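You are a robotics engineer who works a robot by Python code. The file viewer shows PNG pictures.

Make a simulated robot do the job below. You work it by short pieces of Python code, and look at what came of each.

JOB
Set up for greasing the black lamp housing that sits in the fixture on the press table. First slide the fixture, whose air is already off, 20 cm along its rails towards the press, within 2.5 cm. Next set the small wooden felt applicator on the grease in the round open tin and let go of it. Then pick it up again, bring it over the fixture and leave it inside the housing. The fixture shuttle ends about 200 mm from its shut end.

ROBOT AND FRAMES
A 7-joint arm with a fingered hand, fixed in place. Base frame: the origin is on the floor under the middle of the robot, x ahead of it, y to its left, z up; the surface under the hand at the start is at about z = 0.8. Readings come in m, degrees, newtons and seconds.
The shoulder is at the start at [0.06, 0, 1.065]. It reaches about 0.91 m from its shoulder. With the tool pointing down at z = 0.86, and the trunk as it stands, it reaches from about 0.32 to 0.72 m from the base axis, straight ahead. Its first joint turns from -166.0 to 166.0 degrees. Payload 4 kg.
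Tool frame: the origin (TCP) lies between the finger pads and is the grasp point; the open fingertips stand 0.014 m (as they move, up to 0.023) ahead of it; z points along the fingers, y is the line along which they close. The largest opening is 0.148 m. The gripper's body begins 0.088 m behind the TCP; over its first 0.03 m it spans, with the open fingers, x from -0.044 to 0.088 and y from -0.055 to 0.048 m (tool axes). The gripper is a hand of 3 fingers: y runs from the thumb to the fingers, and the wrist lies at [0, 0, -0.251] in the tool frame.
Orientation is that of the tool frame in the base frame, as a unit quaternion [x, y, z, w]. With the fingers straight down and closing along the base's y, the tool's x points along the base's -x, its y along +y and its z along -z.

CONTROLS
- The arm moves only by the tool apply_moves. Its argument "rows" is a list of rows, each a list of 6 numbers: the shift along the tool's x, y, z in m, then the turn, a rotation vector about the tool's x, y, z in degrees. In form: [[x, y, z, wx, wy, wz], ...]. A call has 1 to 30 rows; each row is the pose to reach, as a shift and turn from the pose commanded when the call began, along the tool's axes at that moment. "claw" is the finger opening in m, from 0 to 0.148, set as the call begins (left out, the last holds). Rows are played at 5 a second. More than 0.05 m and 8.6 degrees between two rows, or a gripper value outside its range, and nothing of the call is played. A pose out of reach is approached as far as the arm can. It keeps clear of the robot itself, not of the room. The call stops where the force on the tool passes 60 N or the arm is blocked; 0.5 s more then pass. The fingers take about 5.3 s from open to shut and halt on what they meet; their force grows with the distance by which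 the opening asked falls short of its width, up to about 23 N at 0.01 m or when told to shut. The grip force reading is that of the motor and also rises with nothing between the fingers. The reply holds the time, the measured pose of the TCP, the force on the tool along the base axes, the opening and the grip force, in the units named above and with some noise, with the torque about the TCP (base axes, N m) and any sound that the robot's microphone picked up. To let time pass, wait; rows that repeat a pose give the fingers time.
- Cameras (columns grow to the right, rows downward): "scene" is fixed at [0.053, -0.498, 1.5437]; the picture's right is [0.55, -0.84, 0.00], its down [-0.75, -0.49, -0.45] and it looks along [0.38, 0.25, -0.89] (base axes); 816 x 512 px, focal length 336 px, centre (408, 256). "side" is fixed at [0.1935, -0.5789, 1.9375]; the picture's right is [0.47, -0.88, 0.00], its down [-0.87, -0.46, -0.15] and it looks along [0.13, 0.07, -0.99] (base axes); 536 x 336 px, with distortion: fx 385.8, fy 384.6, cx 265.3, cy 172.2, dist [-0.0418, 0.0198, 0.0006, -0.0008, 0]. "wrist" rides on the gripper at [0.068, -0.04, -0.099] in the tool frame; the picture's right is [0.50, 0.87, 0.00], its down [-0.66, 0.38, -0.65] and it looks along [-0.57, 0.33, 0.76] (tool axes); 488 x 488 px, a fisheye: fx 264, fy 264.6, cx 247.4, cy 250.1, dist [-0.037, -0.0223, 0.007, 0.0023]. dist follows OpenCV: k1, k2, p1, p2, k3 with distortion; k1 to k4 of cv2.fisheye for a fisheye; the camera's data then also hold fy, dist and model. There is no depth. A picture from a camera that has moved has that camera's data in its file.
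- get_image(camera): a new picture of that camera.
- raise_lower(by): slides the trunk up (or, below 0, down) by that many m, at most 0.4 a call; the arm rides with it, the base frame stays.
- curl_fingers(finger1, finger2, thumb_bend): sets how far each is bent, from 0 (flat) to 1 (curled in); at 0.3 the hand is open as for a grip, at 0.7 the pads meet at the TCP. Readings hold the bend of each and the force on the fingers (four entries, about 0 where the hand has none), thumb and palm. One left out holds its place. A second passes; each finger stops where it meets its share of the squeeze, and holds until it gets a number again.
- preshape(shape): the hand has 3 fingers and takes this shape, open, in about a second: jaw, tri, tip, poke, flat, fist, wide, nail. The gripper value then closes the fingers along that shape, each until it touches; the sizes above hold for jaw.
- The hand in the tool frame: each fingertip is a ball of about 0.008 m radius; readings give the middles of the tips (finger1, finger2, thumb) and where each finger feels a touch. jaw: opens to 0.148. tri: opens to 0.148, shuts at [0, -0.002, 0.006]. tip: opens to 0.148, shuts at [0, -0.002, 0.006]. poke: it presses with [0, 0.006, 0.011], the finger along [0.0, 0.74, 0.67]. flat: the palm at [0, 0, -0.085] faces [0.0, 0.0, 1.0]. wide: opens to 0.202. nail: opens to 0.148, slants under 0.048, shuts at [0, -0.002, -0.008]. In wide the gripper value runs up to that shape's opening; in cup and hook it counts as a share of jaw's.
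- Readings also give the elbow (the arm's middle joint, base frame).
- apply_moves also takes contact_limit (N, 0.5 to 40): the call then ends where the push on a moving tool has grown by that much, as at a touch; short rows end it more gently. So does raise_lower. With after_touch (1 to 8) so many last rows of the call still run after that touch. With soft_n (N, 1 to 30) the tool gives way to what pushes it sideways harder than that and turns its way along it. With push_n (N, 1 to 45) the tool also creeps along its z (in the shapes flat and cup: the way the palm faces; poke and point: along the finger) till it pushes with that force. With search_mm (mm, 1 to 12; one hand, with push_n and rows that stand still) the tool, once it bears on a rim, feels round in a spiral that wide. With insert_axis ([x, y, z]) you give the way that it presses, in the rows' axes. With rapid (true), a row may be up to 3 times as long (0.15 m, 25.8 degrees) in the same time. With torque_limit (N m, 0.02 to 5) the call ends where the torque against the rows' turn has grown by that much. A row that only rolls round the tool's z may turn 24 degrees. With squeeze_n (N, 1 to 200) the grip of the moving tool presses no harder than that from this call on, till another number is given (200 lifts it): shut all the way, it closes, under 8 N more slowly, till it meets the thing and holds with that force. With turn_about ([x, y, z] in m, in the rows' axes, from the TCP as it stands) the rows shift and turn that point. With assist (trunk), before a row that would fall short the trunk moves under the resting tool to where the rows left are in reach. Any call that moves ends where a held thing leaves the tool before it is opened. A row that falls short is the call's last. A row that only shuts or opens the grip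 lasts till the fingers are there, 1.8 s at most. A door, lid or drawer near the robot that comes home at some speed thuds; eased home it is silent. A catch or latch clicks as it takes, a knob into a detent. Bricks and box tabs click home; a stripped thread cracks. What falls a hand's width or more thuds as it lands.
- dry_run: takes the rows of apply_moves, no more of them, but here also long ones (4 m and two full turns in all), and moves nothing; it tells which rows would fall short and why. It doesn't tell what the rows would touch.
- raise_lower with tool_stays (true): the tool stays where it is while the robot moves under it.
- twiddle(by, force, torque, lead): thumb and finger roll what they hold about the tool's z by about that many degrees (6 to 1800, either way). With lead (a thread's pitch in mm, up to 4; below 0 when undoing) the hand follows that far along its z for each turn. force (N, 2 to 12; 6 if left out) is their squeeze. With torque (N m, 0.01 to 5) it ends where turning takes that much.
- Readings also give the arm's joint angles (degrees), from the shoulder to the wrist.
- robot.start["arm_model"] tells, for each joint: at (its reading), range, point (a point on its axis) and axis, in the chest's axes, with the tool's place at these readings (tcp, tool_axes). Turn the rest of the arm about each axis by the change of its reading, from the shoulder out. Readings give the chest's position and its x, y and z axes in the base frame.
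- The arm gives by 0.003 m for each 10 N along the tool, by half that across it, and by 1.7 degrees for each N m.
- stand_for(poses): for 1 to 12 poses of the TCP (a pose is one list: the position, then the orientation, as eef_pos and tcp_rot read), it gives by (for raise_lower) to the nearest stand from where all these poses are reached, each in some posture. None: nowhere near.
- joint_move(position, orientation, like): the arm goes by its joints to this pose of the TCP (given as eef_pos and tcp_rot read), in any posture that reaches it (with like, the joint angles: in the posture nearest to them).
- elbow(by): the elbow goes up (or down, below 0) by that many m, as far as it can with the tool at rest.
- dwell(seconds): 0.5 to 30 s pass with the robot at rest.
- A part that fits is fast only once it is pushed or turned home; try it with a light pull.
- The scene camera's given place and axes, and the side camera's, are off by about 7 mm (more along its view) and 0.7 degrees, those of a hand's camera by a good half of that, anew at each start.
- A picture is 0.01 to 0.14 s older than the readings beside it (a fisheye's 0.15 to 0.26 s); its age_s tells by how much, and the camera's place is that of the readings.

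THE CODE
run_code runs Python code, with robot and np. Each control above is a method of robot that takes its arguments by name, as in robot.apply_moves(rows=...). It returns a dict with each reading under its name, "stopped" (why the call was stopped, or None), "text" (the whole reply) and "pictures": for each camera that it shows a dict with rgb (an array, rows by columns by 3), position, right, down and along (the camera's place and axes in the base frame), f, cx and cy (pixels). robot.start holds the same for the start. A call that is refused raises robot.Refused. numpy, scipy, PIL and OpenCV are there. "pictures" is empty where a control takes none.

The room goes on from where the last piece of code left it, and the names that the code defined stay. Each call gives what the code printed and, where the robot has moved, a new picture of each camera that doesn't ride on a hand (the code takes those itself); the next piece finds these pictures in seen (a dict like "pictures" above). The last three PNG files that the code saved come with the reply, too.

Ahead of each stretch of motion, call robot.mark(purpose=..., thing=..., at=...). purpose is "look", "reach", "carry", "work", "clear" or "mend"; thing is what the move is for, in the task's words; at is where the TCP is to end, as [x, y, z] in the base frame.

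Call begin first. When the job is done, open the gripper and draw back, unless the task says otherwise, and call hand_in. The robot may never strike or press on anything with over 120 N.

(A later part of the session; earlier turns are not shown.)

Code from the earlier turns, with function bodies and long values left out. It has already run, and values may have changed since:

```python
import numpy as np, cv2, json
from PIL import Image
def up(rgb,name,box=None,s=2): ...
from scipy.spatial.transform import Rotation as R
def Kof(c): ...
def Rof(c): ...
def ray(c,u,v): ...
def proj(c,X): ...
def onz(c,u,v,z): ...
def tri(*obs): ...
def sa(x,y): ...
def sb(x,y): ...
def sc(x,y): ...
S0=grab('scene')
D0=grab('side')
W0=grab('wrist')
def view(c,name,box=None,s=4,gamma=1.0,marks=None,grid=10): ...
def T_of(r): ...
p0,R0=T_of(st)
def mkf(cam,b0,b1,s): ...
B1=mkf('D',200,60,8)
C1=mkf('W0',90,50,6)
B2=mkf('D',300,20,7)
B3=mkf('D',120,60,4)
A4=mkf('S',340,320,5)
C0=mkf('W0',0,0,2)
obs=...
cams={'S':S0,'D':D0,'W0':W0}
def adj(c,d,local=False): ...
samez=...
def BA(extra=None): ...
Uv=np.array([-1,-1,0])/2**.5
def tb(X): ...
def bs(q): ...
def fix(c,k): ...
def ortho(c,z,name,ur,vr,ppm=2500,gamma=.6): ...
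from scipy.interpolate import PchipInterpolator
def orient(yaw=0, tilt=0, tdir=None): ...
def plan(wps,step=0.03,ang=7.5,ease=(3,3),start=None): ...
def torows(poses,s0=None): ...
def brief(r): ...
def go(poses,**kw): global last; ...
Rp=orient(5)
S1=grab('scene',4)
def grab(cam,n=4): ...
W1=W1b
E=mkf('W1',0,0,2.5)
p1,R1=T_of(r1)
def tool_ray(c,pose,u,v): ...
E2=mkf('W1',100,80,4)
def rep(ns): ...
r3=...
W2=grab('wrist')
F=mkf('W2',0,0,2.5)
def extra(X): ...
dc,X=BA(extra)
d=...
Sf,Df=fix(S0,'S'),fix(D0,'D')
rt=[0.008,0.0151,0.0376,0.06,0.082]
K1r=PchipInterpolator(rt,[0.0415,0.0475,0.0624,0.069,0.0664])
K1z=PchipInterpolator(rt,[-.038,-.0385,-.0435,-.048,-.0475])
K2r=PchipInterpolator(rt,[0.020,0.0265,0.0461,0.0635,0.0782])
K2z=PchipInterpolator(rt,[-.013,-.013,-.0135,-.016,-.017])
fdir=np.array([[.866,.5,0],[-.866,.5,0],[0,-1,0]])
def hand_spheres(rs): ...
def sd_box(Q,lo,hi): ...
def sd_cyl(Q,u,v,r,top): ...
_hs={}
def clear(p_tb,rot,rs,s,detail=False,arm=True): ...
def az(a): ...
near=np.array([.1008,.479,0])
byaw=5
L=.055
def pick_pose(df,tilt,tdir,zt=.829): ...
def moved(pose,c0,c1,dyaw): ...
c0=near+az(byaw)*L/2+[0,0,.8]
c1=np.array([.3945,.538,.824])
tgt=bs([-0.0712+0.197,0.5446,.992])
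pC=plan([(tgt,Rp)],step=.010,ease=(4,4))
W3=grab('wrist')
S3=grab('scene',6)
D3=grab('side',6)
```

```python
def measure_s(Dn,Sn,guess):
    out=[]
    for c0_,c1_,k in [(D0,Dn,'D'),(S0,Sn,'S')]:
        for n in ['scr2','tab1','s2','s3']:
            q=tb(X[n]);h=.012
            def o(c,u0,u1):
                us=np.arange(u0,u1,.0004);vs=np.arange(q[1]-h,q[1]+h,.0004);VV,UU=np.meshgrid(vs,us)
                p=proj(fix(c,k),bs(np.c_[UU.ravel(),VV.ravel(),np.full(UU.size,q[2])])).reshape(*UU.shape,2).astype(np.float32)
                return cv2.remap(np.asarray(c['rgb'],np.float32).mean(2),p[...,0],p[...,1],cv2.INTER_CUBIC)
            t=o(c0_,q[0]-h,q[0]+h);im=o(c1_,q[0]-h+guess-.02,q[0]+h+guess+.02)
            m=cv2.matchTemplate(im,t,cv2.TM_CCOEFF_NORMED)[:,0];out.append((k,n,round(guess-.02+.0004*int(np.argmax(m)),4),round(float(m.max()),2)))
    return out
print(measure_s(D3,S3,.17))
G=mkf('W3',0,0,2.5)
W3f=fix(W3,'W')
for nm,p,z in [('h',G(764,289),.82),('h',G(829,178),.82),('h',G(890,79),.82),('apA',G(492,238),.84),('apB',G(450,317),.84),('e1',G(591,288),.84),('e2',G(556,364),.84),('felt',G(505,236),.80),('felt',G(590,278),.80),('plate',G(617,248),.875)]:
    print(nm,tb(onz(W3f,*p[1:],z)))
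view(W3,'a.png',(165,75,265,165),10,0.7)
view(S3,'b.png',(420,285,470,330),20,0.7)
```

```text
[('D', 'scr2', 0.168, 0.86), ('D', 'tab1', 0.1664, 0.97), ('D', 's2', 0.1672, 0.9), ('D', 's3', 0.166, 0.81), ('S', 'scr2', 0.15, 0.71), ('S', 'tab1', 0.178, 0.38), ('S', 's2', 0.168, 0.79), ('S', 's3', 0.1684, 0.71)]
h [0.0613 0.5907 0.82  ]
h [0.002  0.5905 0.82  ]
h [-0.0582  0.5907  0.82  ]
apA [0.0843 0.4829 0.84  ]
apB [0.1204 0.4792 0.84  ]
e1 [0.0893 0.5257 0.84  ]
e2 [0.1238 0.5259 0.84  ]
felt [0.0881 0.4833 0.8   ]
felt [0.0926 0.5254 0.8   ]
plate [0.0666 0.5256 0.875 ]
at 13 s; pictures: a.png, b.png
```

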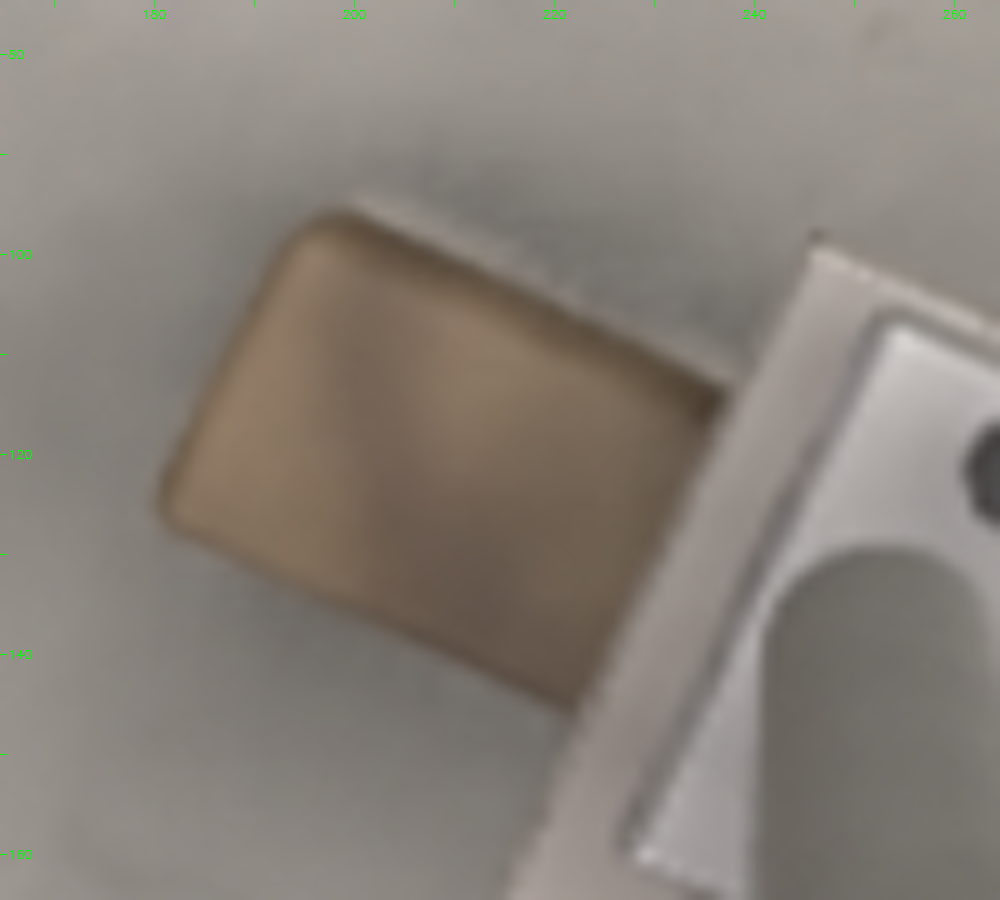

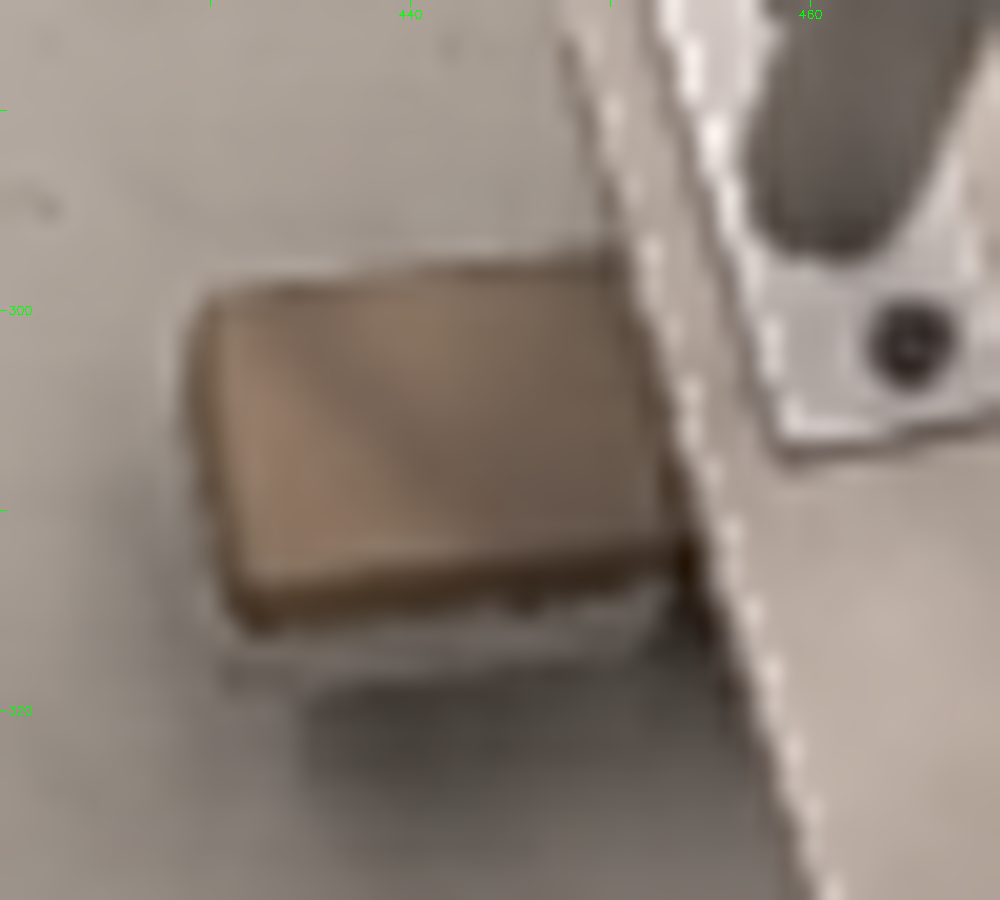

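```python
tgt=bs([-0.0712+0.197+0.029,0.5415,.992])
pD=plan([(tgt,Rp)],step=.006,ease=(1,1));print(len(pD))
robot.mark(purpose='work',thing='fixture',at=tgt.tolist())
r5=go(pD)
W4=grab('wrist');S4=grab('scene',8);D4=grab('side',8)
print(measure_s(D4,S4,.19))
view(W4,'a.png',None,2.5,0.6,grid=20)
view(W4,'b.png',(160,50,280,150),9,0.7)
```

```text
6
t 15.0 stopped None | pos tb [0.1433 0.549  0.9937] cmd tb [0.1548 0.5415 0.992 ] rot err [ 0.35 -0.97 -0.23] F tb [-22.5  11.9   3.1]
t: 15.0
eef_pos: [0.2869, -0.4895, 0.9937]
tcp_rot: [0.94, 0.34, 0.009, 0.0]
wrist_force: [24.3, 7.5, 3.1]
ft_torque: [0.15, -0.3, -0.24]
grip_width: 0.0126
grasp_force: 22.9
shape: jaw
bend: [0.59, 0.76, 0.68]
finger forces: [32.1, 0.0, 0.0, 0.0, 0.0, 0.0]
fingertips: [[0.0284, 0.0033, 0.0086], [0.0043, 0.0051, -0.0028], [0.0, -0.0046, 0.001]]
touch: [[0.0242, 0.0006, 0.0073], -, -]
joint angles: [54.2, 35.8, -18.9, 75.3, 12.7, 70.8, -23.7]
elbow: [0.1818, -0.188, 1.3178]
joints allow a turn about the tool's z of: [220.0, -180.0]
trunk travel left (down, up): [-0.5, 0.09]
chest position: [0.0028, 0.0012, 1.0633]
chest axes: [[1.0, 0.0002, -0.0024], [-0.0002, 1.0, -0.0008], [0.0024, 0.0008, 1.0]]
[('D', 'scr2', 0.1964, 0.73), ('D', 'tab1', 0.1956, 0.98), ('D', 's2', 0.1964, 0.82), ('D', 's3', 0.1948, 0.77), ('S', 'scr2', 0.1788, 0.71), ('S', 'tab1', 0.2072, 0.41), ('S', 's2', 0.1972, 0.83), ('S', 's3', 0.1964, 0.76)]
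at 15 s; pictures: scene, side, a.png, b.png
```

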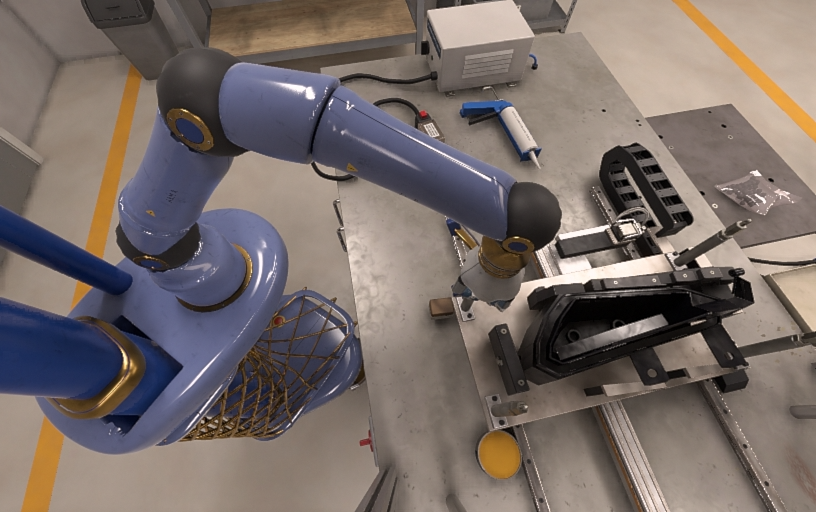

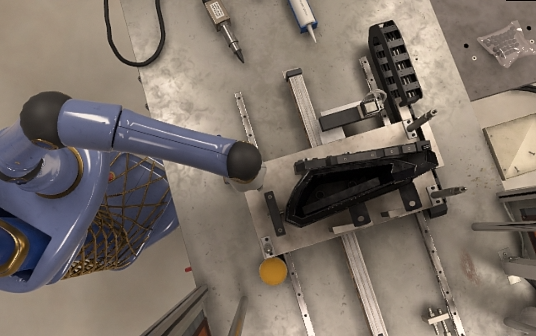

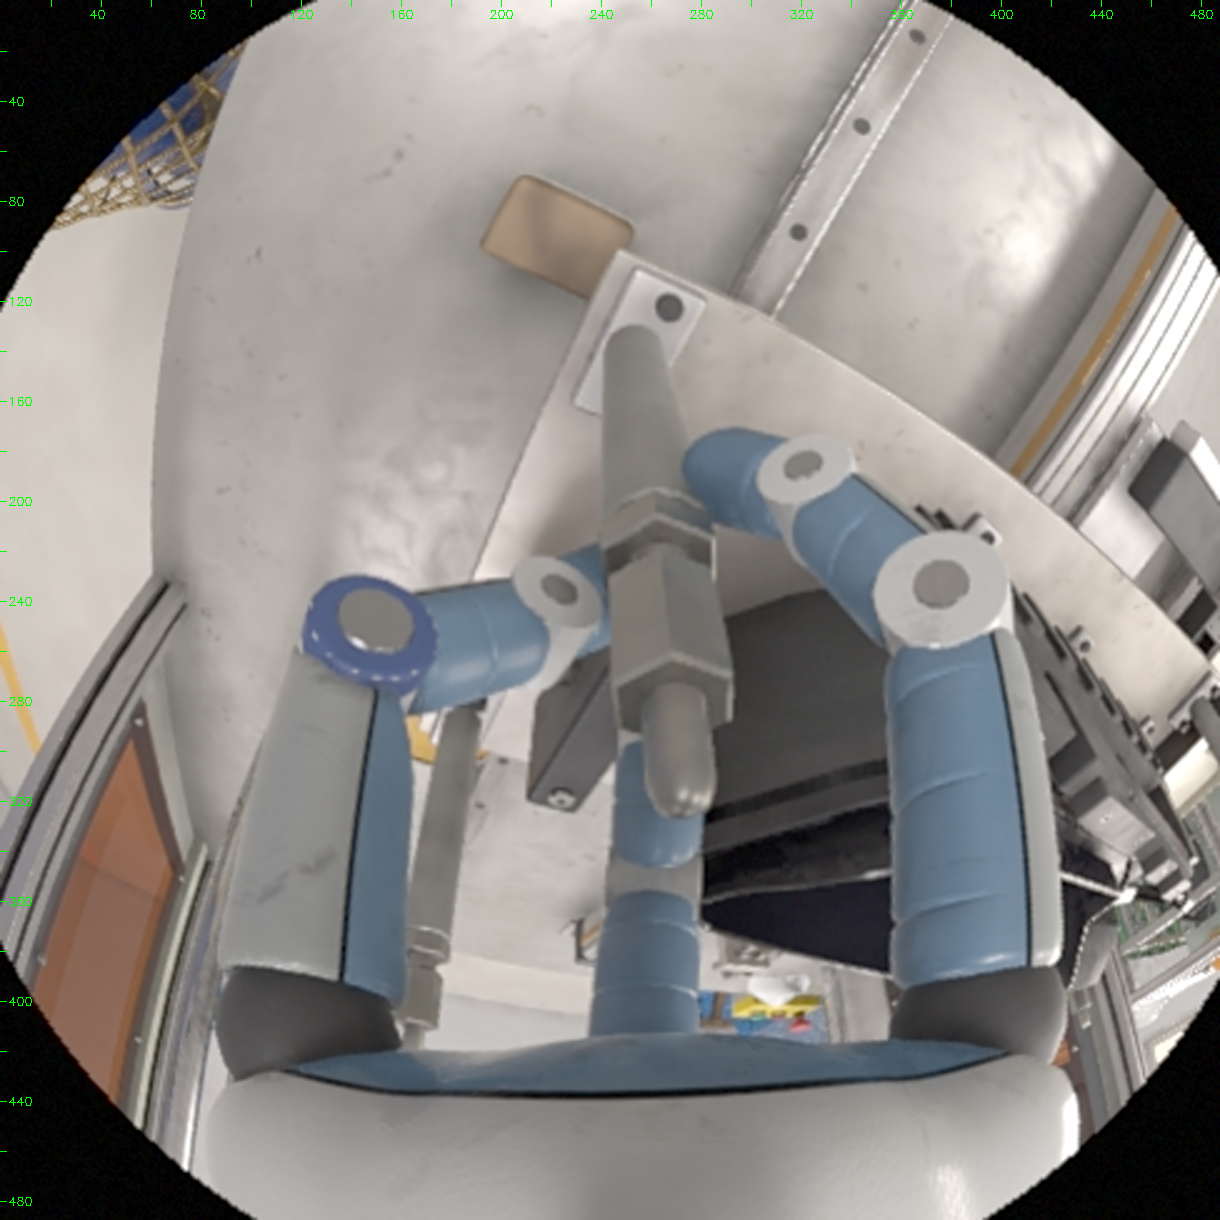

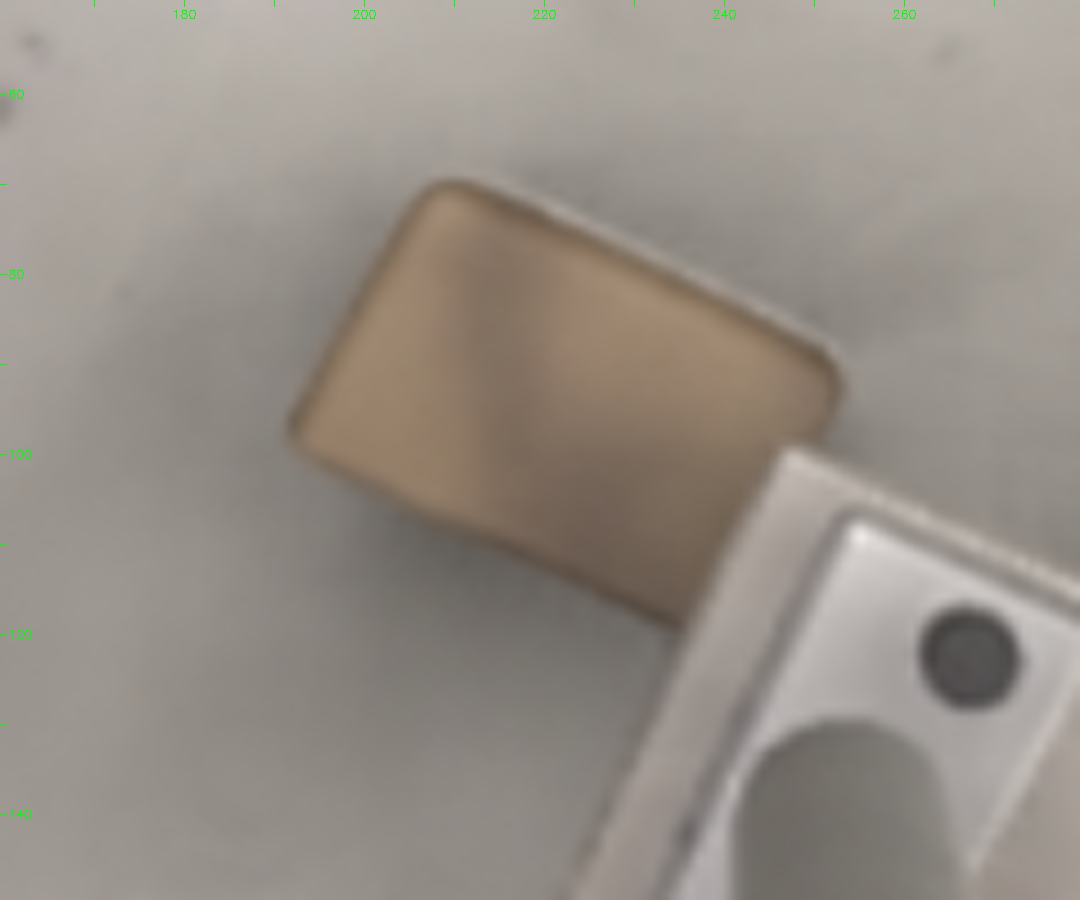

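```python
sF=0.196
H=mkf('W4',160,50,9);H0=mkf('W4',0,0,2.5)
W4f=fix(W4,'W')
for nm,p,z in [('h',H0(798,232),.82),('h',H0(862,127),.82),('apA',H(432,165),.837),('apB',H(280,440),.837),('far',H(858,362),.837),('e2',H(680,630),.837),('plate',H(788,445),.875),('bolt',H(969,658),.882)]:
    print(nm,tb(onz(W4f,*p[1:],z)))
view(S4,'a.png',(520,270,720,390),7,0.45)
view(D4,'b.png',(278,150,418,235),10,0.45)
view(S1,'c.png',(485,180,685,300),7,0.45)
```

```text
h [0.0593 0.5895 0.82  ]
h [-0.0003  0.59    0.82  ]
apA [0.0833 0.4798 0.837 ]
apB [0.1181 0.4769 0.837 ]
far [0.0871 0.5294 0.837 ]
e2 [0.1228 0.5252 0.837 ]
plate [0.0946 0.5244 0.875 ]
bolt [0.1054 0.5469 0.882 ]
at 15 s; pictures: a.png, b.png, c.png
```

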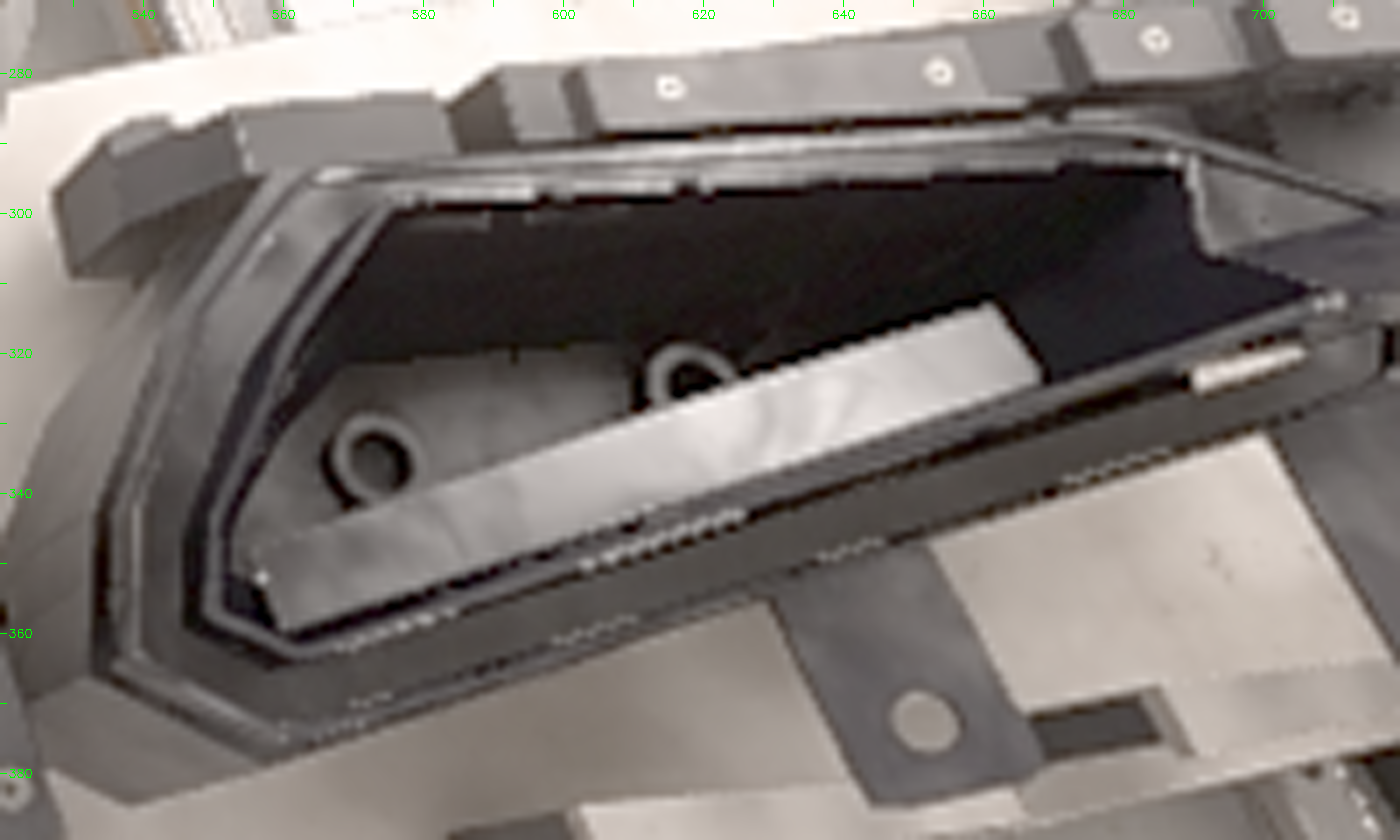

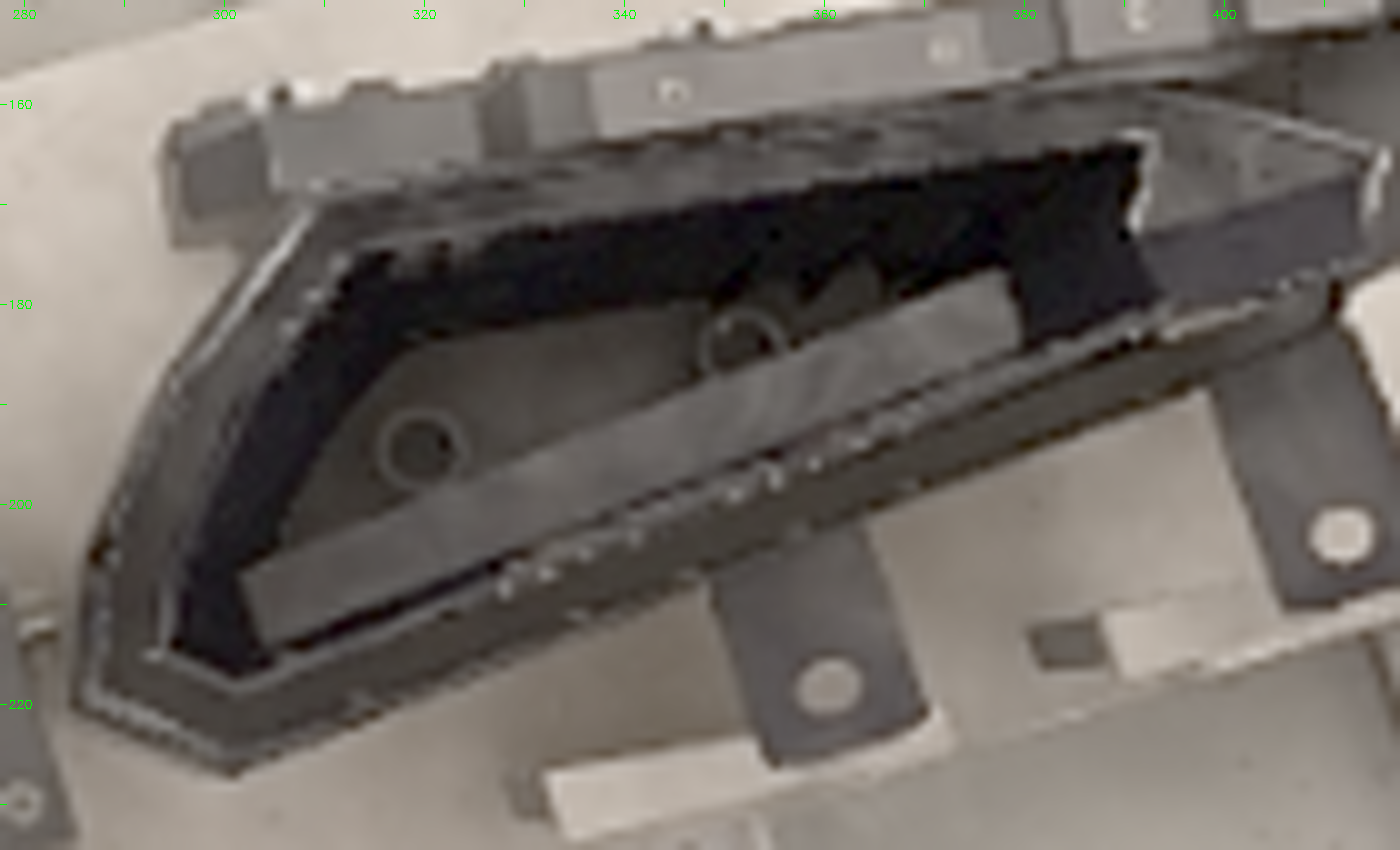

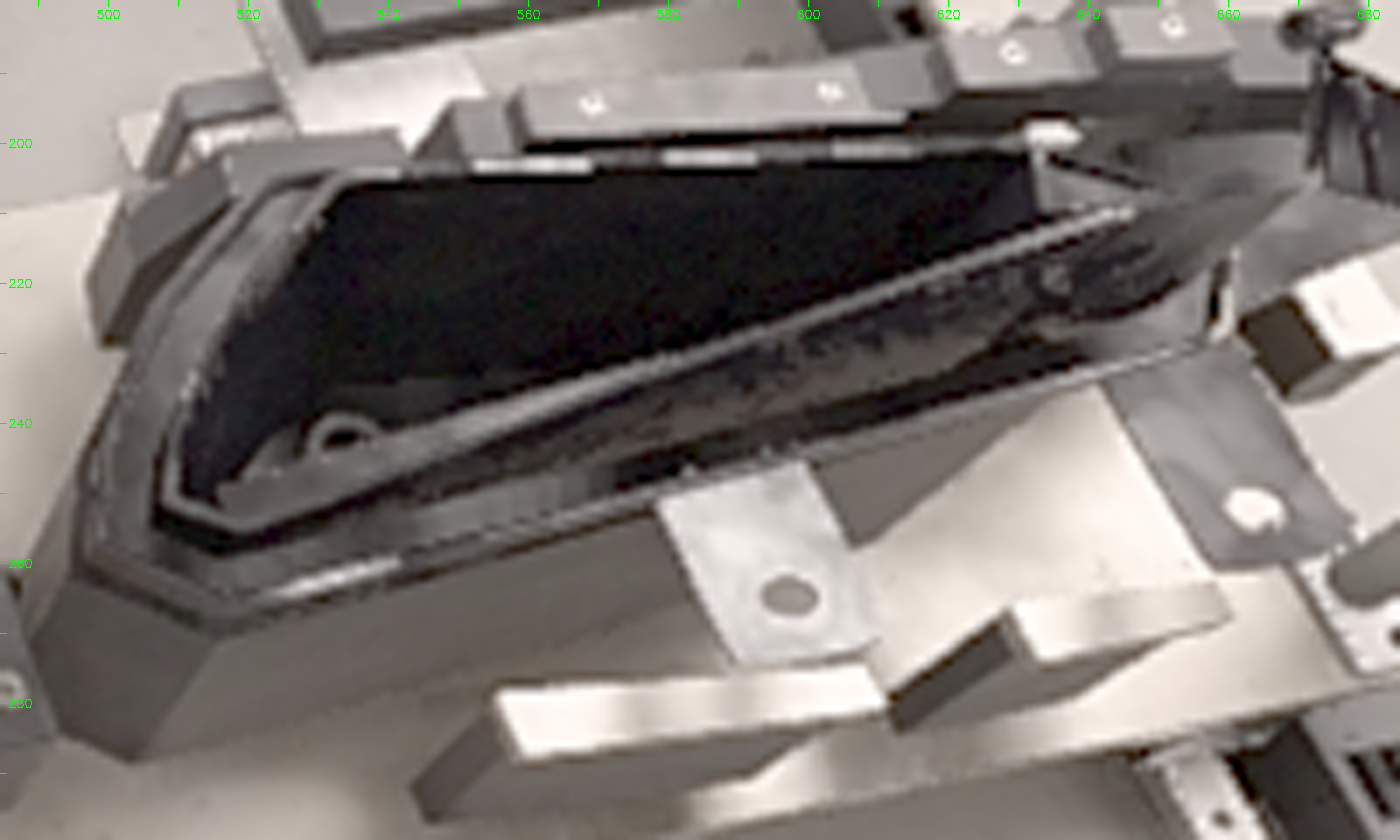

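```python
def shifted(c,k,ds):
    c=fix(c,k);c['position']=c['position']+Uv*ds;return c
cc={'S':shifted(S1,'S',sF),'D':shifted(D0,'D',sF),'W0':shifted(W0,'W',sF),'W1':shifted(W1,'W',sF),'S4':fix(S4,'S'),'D4':fix(D4,'D')}
a4=mkf('S4',520,270,7);b4=mkf('D4',278,150,10);a1=mkf('S',485,180,7)
hp={
'ring1':[a4(373,460),b4(423,448),a1(344,440),B1(781,523),C1(250,733)],
'ring2':[a4(692,386),b4(742,346)],
'ledge near in':[a4(248,552),b4(238,570),a1(217,487),B1(636,600)],
'ledge near out':[a4(280,632),b4(267,649)],
'ledge far in':[a4(993,302),b4(1003,268),B2(372,610)],
'rim corner lead':[a4(291,652),b4(238,686),a1(243,526),B1(627,671),C1(318,606)],
'rim corner near':[a4(212,610),b4(163,652),a1(171,496),B1(570,650),C1(362,626)],
'rim corner trail':[a4(385,203),b4(352,247),a1(338,178),B1(720,335),C1(246,972),E2(1040,818)],
'rim far trail':[a4(1185,160),b4(1147,136),a1(1037,148),B2(466,503)],
'rim far lead':[a4(1325,302),a1(1135,208)],
'floor corner':[a4(340,367),b4(408,345),a1(325,388),B1(770,455),C1(283,793)],
'outer corner':[a4(268,762),b4(235,775),a1(222,634),B1(622,742),C1(322,510)],
'base corner':[a4(135,803),a1(133,760),B1(620,800),C1(422,428)],
'tab1':[a4(925,720),b4(829,686),a1(789,595),B2(253,877)],
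}
HP={}
for k,o in hp.items():
    x,e=tri(*[(cc[c],u,v) for c,u,v in o]);HP[k]=tb(x);print(k,tb(x),e)
ims=[np.hstack([ortho(cc[k],z,None,(.15,.31),(.62,.90),ppm=2500,gamma=.45) for z in (.91,.96)]) for k in ['D4','S4','W0']]
Image.fromarray(np.vstack(ims)).save('a.png')
```

```text
ring1 [0.2307 0.7154 0.9206] [0.0021, 0.0017, 0.002, 0.0014, 0.0004]
ring2 [0.231  0.807  0.9176] [0.0, 0.0]
ledge near in [0.2498 0.6571 0.954 ] [0.001, 0.001, 0.0005, 0.0012]
ledge near out [0.2704 0.6572 0.9529] [0.0003, 0.0003]
ledge far in [0.2326 0.8686 0.9538] [0.001, 0.0009, 0.0008]
rim corner lead [0.2763 0.6443 0.9832] [0.0007, 0.0012, 0.0023, 0.001, 0.0032]
rim corner near [0.2648 0.6294 0.9866] [0.0008, 0.0008, 0.0005, 0.0009, 0.0009]
rim corner trail [0.1843 0.7035 1.0002] [0.0022, 0.0016, 0.0011, 0.0007, 0.0024, 0.0013]
rim far trail [0.2142 0.9017 0.9942] [0.0006, 0.0003, 0.0007, 0.0003]
rim far lead [0.2574 0.8799 1.0317] [0.002, 0.002]
floor corner [0.2033 0.7229 0.907 ] [0.0012, 0.0008, 0.001, 0.0008, 0.0017]
outer corner [0.297  0.6381 0.9648] [0.001, 0.0015, 0.0003, 0.0022, 0.0004]
base corner [0.297  0.6396 0.8675] [0.0008, 0.0009, 0.0008, 0.0007]
tab1 [0.3209 0.7869 0.9709] [0.0006, 0.0001, 0.0006, 0.0002]
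at 15 s; pictures: a.png
```

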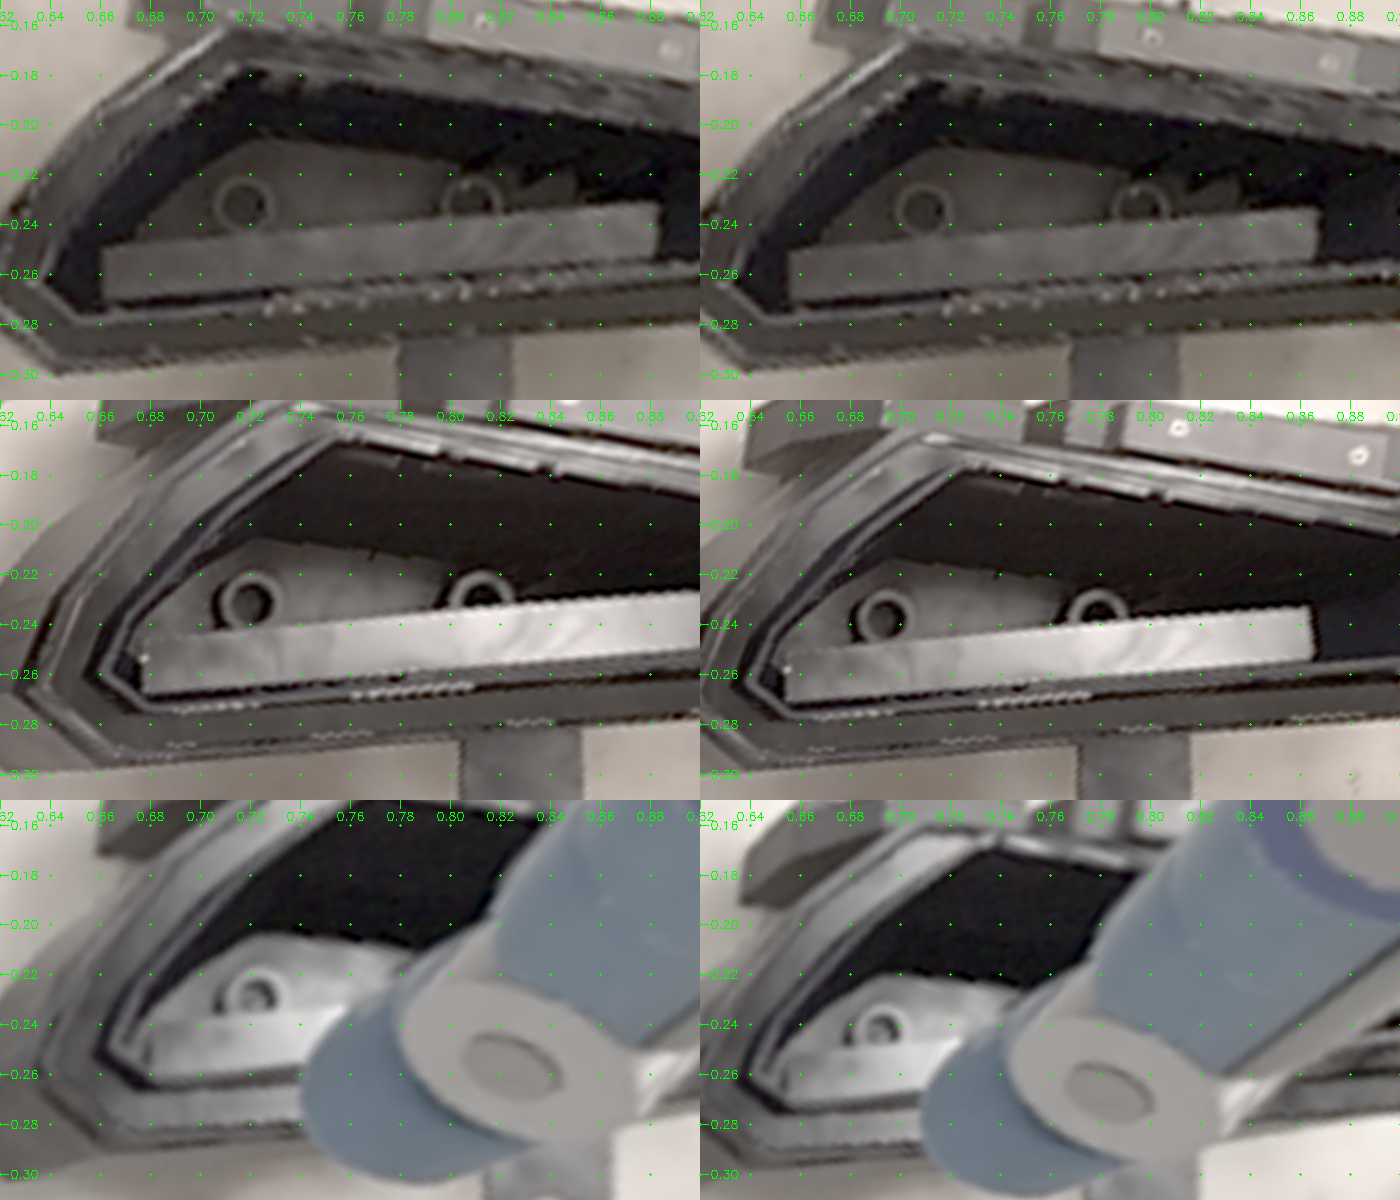

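```python
hp2={'sup1a':[a4(232,110),b4(262,98),a1(222,148)],'sup1b':[a4(432,93),b4(478,87),a1(396,130)],
'sup2a':[a4(497,65),b4(517,63),a1(450,100)],'pad a':[a4(577,63),b4(587,57),a1(520,88)],'pad b':[a4(597,130),b4(600,145),a1(535,141)],'pad c':[a4(965,36),b4(975,17),a1(850,67)],
'tab a':[a4(770,597),b4(708,580),a1(657,500)],'tab b':[a4(925,545),b4(865,520),a1(805,462)],'tab c':[a4(868,803),b4(765,770),a1(737,667)]}
for k,o in hp2.items():
    x,e=tri(*[(cc[c],u,v) for c,u,v in o]);HP[k]=tb(x);print(k,tb(x),e)
def curve_tri(o1,o2):
    # points of o1 matched against polyline o2
    c2=o2[0][0];pl=np.array([p[1:] for p in o2]);t=np.linspace(0,len(pl)-1,400)
    dense=np.c_[np.interp(t,range(len(pl)),pl[:,0]),np.interp(t,range(len(pl)),pl[:,1])]
    out=[]
    for c,u,v in o1:
        oa,da=ray(cc[c],u,v);best=None
        for q in dense:
            ob,db=ray(cc[c2],*q);n=np.cross(da,db);e=abs((ob-oa)@n)/np.linalg.norm(n)
            if best is None or e<best[0]:best=(e,q)
        x,_=tri((cc[c],u,v),(cc[c2],*best[1]));out.append(tb(x));print('  ',tb(x),round(best[0],4))
    return np.array(out)
print('lead rim');lead=curve_tri([a4(*p) for p in [(450,607),(600,556),(745,504),(900,450),(1100,380)]],[a1(*p) for p in [(243,526),(400,463),(600,388),(800,320),(1000,250),(1135,208)]])
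print('trail rim');trail=curve_tri([a4(*p) for p in [(420,197),(500,193),(620,187),(760,180),(900,171)]],[a1(*p) for p in [(338,178),(400,173),(530,165),(710,158),(870,150),(1037,145)]])
print('floor edge');fe=curve_tri([a4(*p) for p in [(380,362),(450,354),(520,349)]],[a1(*p) for p in [(325,388),(400,380),(520,372)]])
print('near wall');nw=curve_tri([a4(*p) for p in [(218,520),(262,400),(320,295)]],[a1(*p) for p in [(171,496),(175,435),(205,360),(250,285),(338,178)]])
ims=[np.hstack([ortho(cc[k],z,None,(.11,.31),(.62,.90),ppm=2500,gamma=.45) for k in ks]) for z,ks in [(1.0,['S','S4']),(1.0,['D','D4']),(1.0,['W0','W1'])]]
Image.fromarray(np.vstack(ims)).save('a.png')
view(W4,'b.png',(370,190,488,400),6,0.5)
```

```text
sup1a [0.1367 0.7015 0.9482] [0.0027, 0.003, 0.0008]
sup1b [0.1479 0.7524 0.9563] [0.0008, 0.0014, 0.0013]
sup2a [0.1481 0.7627 0.9705] [0.0005, 0.0009, 0.0005]
pad a [0.1535 0.7787 0.9782] [0.0011, 0.0015, 0.0011]
pad b [0.1744 0.7731 0.9817] [0.0011, 0.0006, 0.0008]
pad c [0.171  0.8735 0.9848] [0.0007, 0.0009, 0.0008]
tab a [0.2871 0.7659 0.9703] [0.001, 0.0006, 0.0007]
tab b [0.2843 0.8092 0.9701] [0.0013, 0.0002, 0.0012]
tab c [0.3357 0.7659 0.9684] [0.0011, 0.0006, 0.0008]
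lead rim
   [0.2763 0.674  1.0019] 0.0
   [0.2736 0.7065 1.0106] 0.0002
   [0.2703 0.7395 1.0166] 0.0001
   [0.2669 0.7758 1.0209] 0.0001
   [0.2626 0.8224 1.0272] 0.0002
trail rim
   [0.1843 0.7119 0.9968] 0.0
   [0.1878 0.7301 0.9986] 0.0001
   [0.1928 0.7583 1.0001] 0.0
   [0.1982 0.7925 0.9995] 0.0002
   [0.2029 0.8283 0.9978] 0.0001
floor edge
   [0.206  0.7324 0.9096] 0.0
   [0.2078 0.7523 0.9091] 0.0
   [0.2106 0.7715 0.9093] 0.0
near wall
   [0.2457 0.6381 0.9862] 0.0001
   [0.2219 0.6577 0.9897] 0.0
   [0.201  0.681  0.9911] 0.0
at 15 s; pictures: a.png, b.png
```

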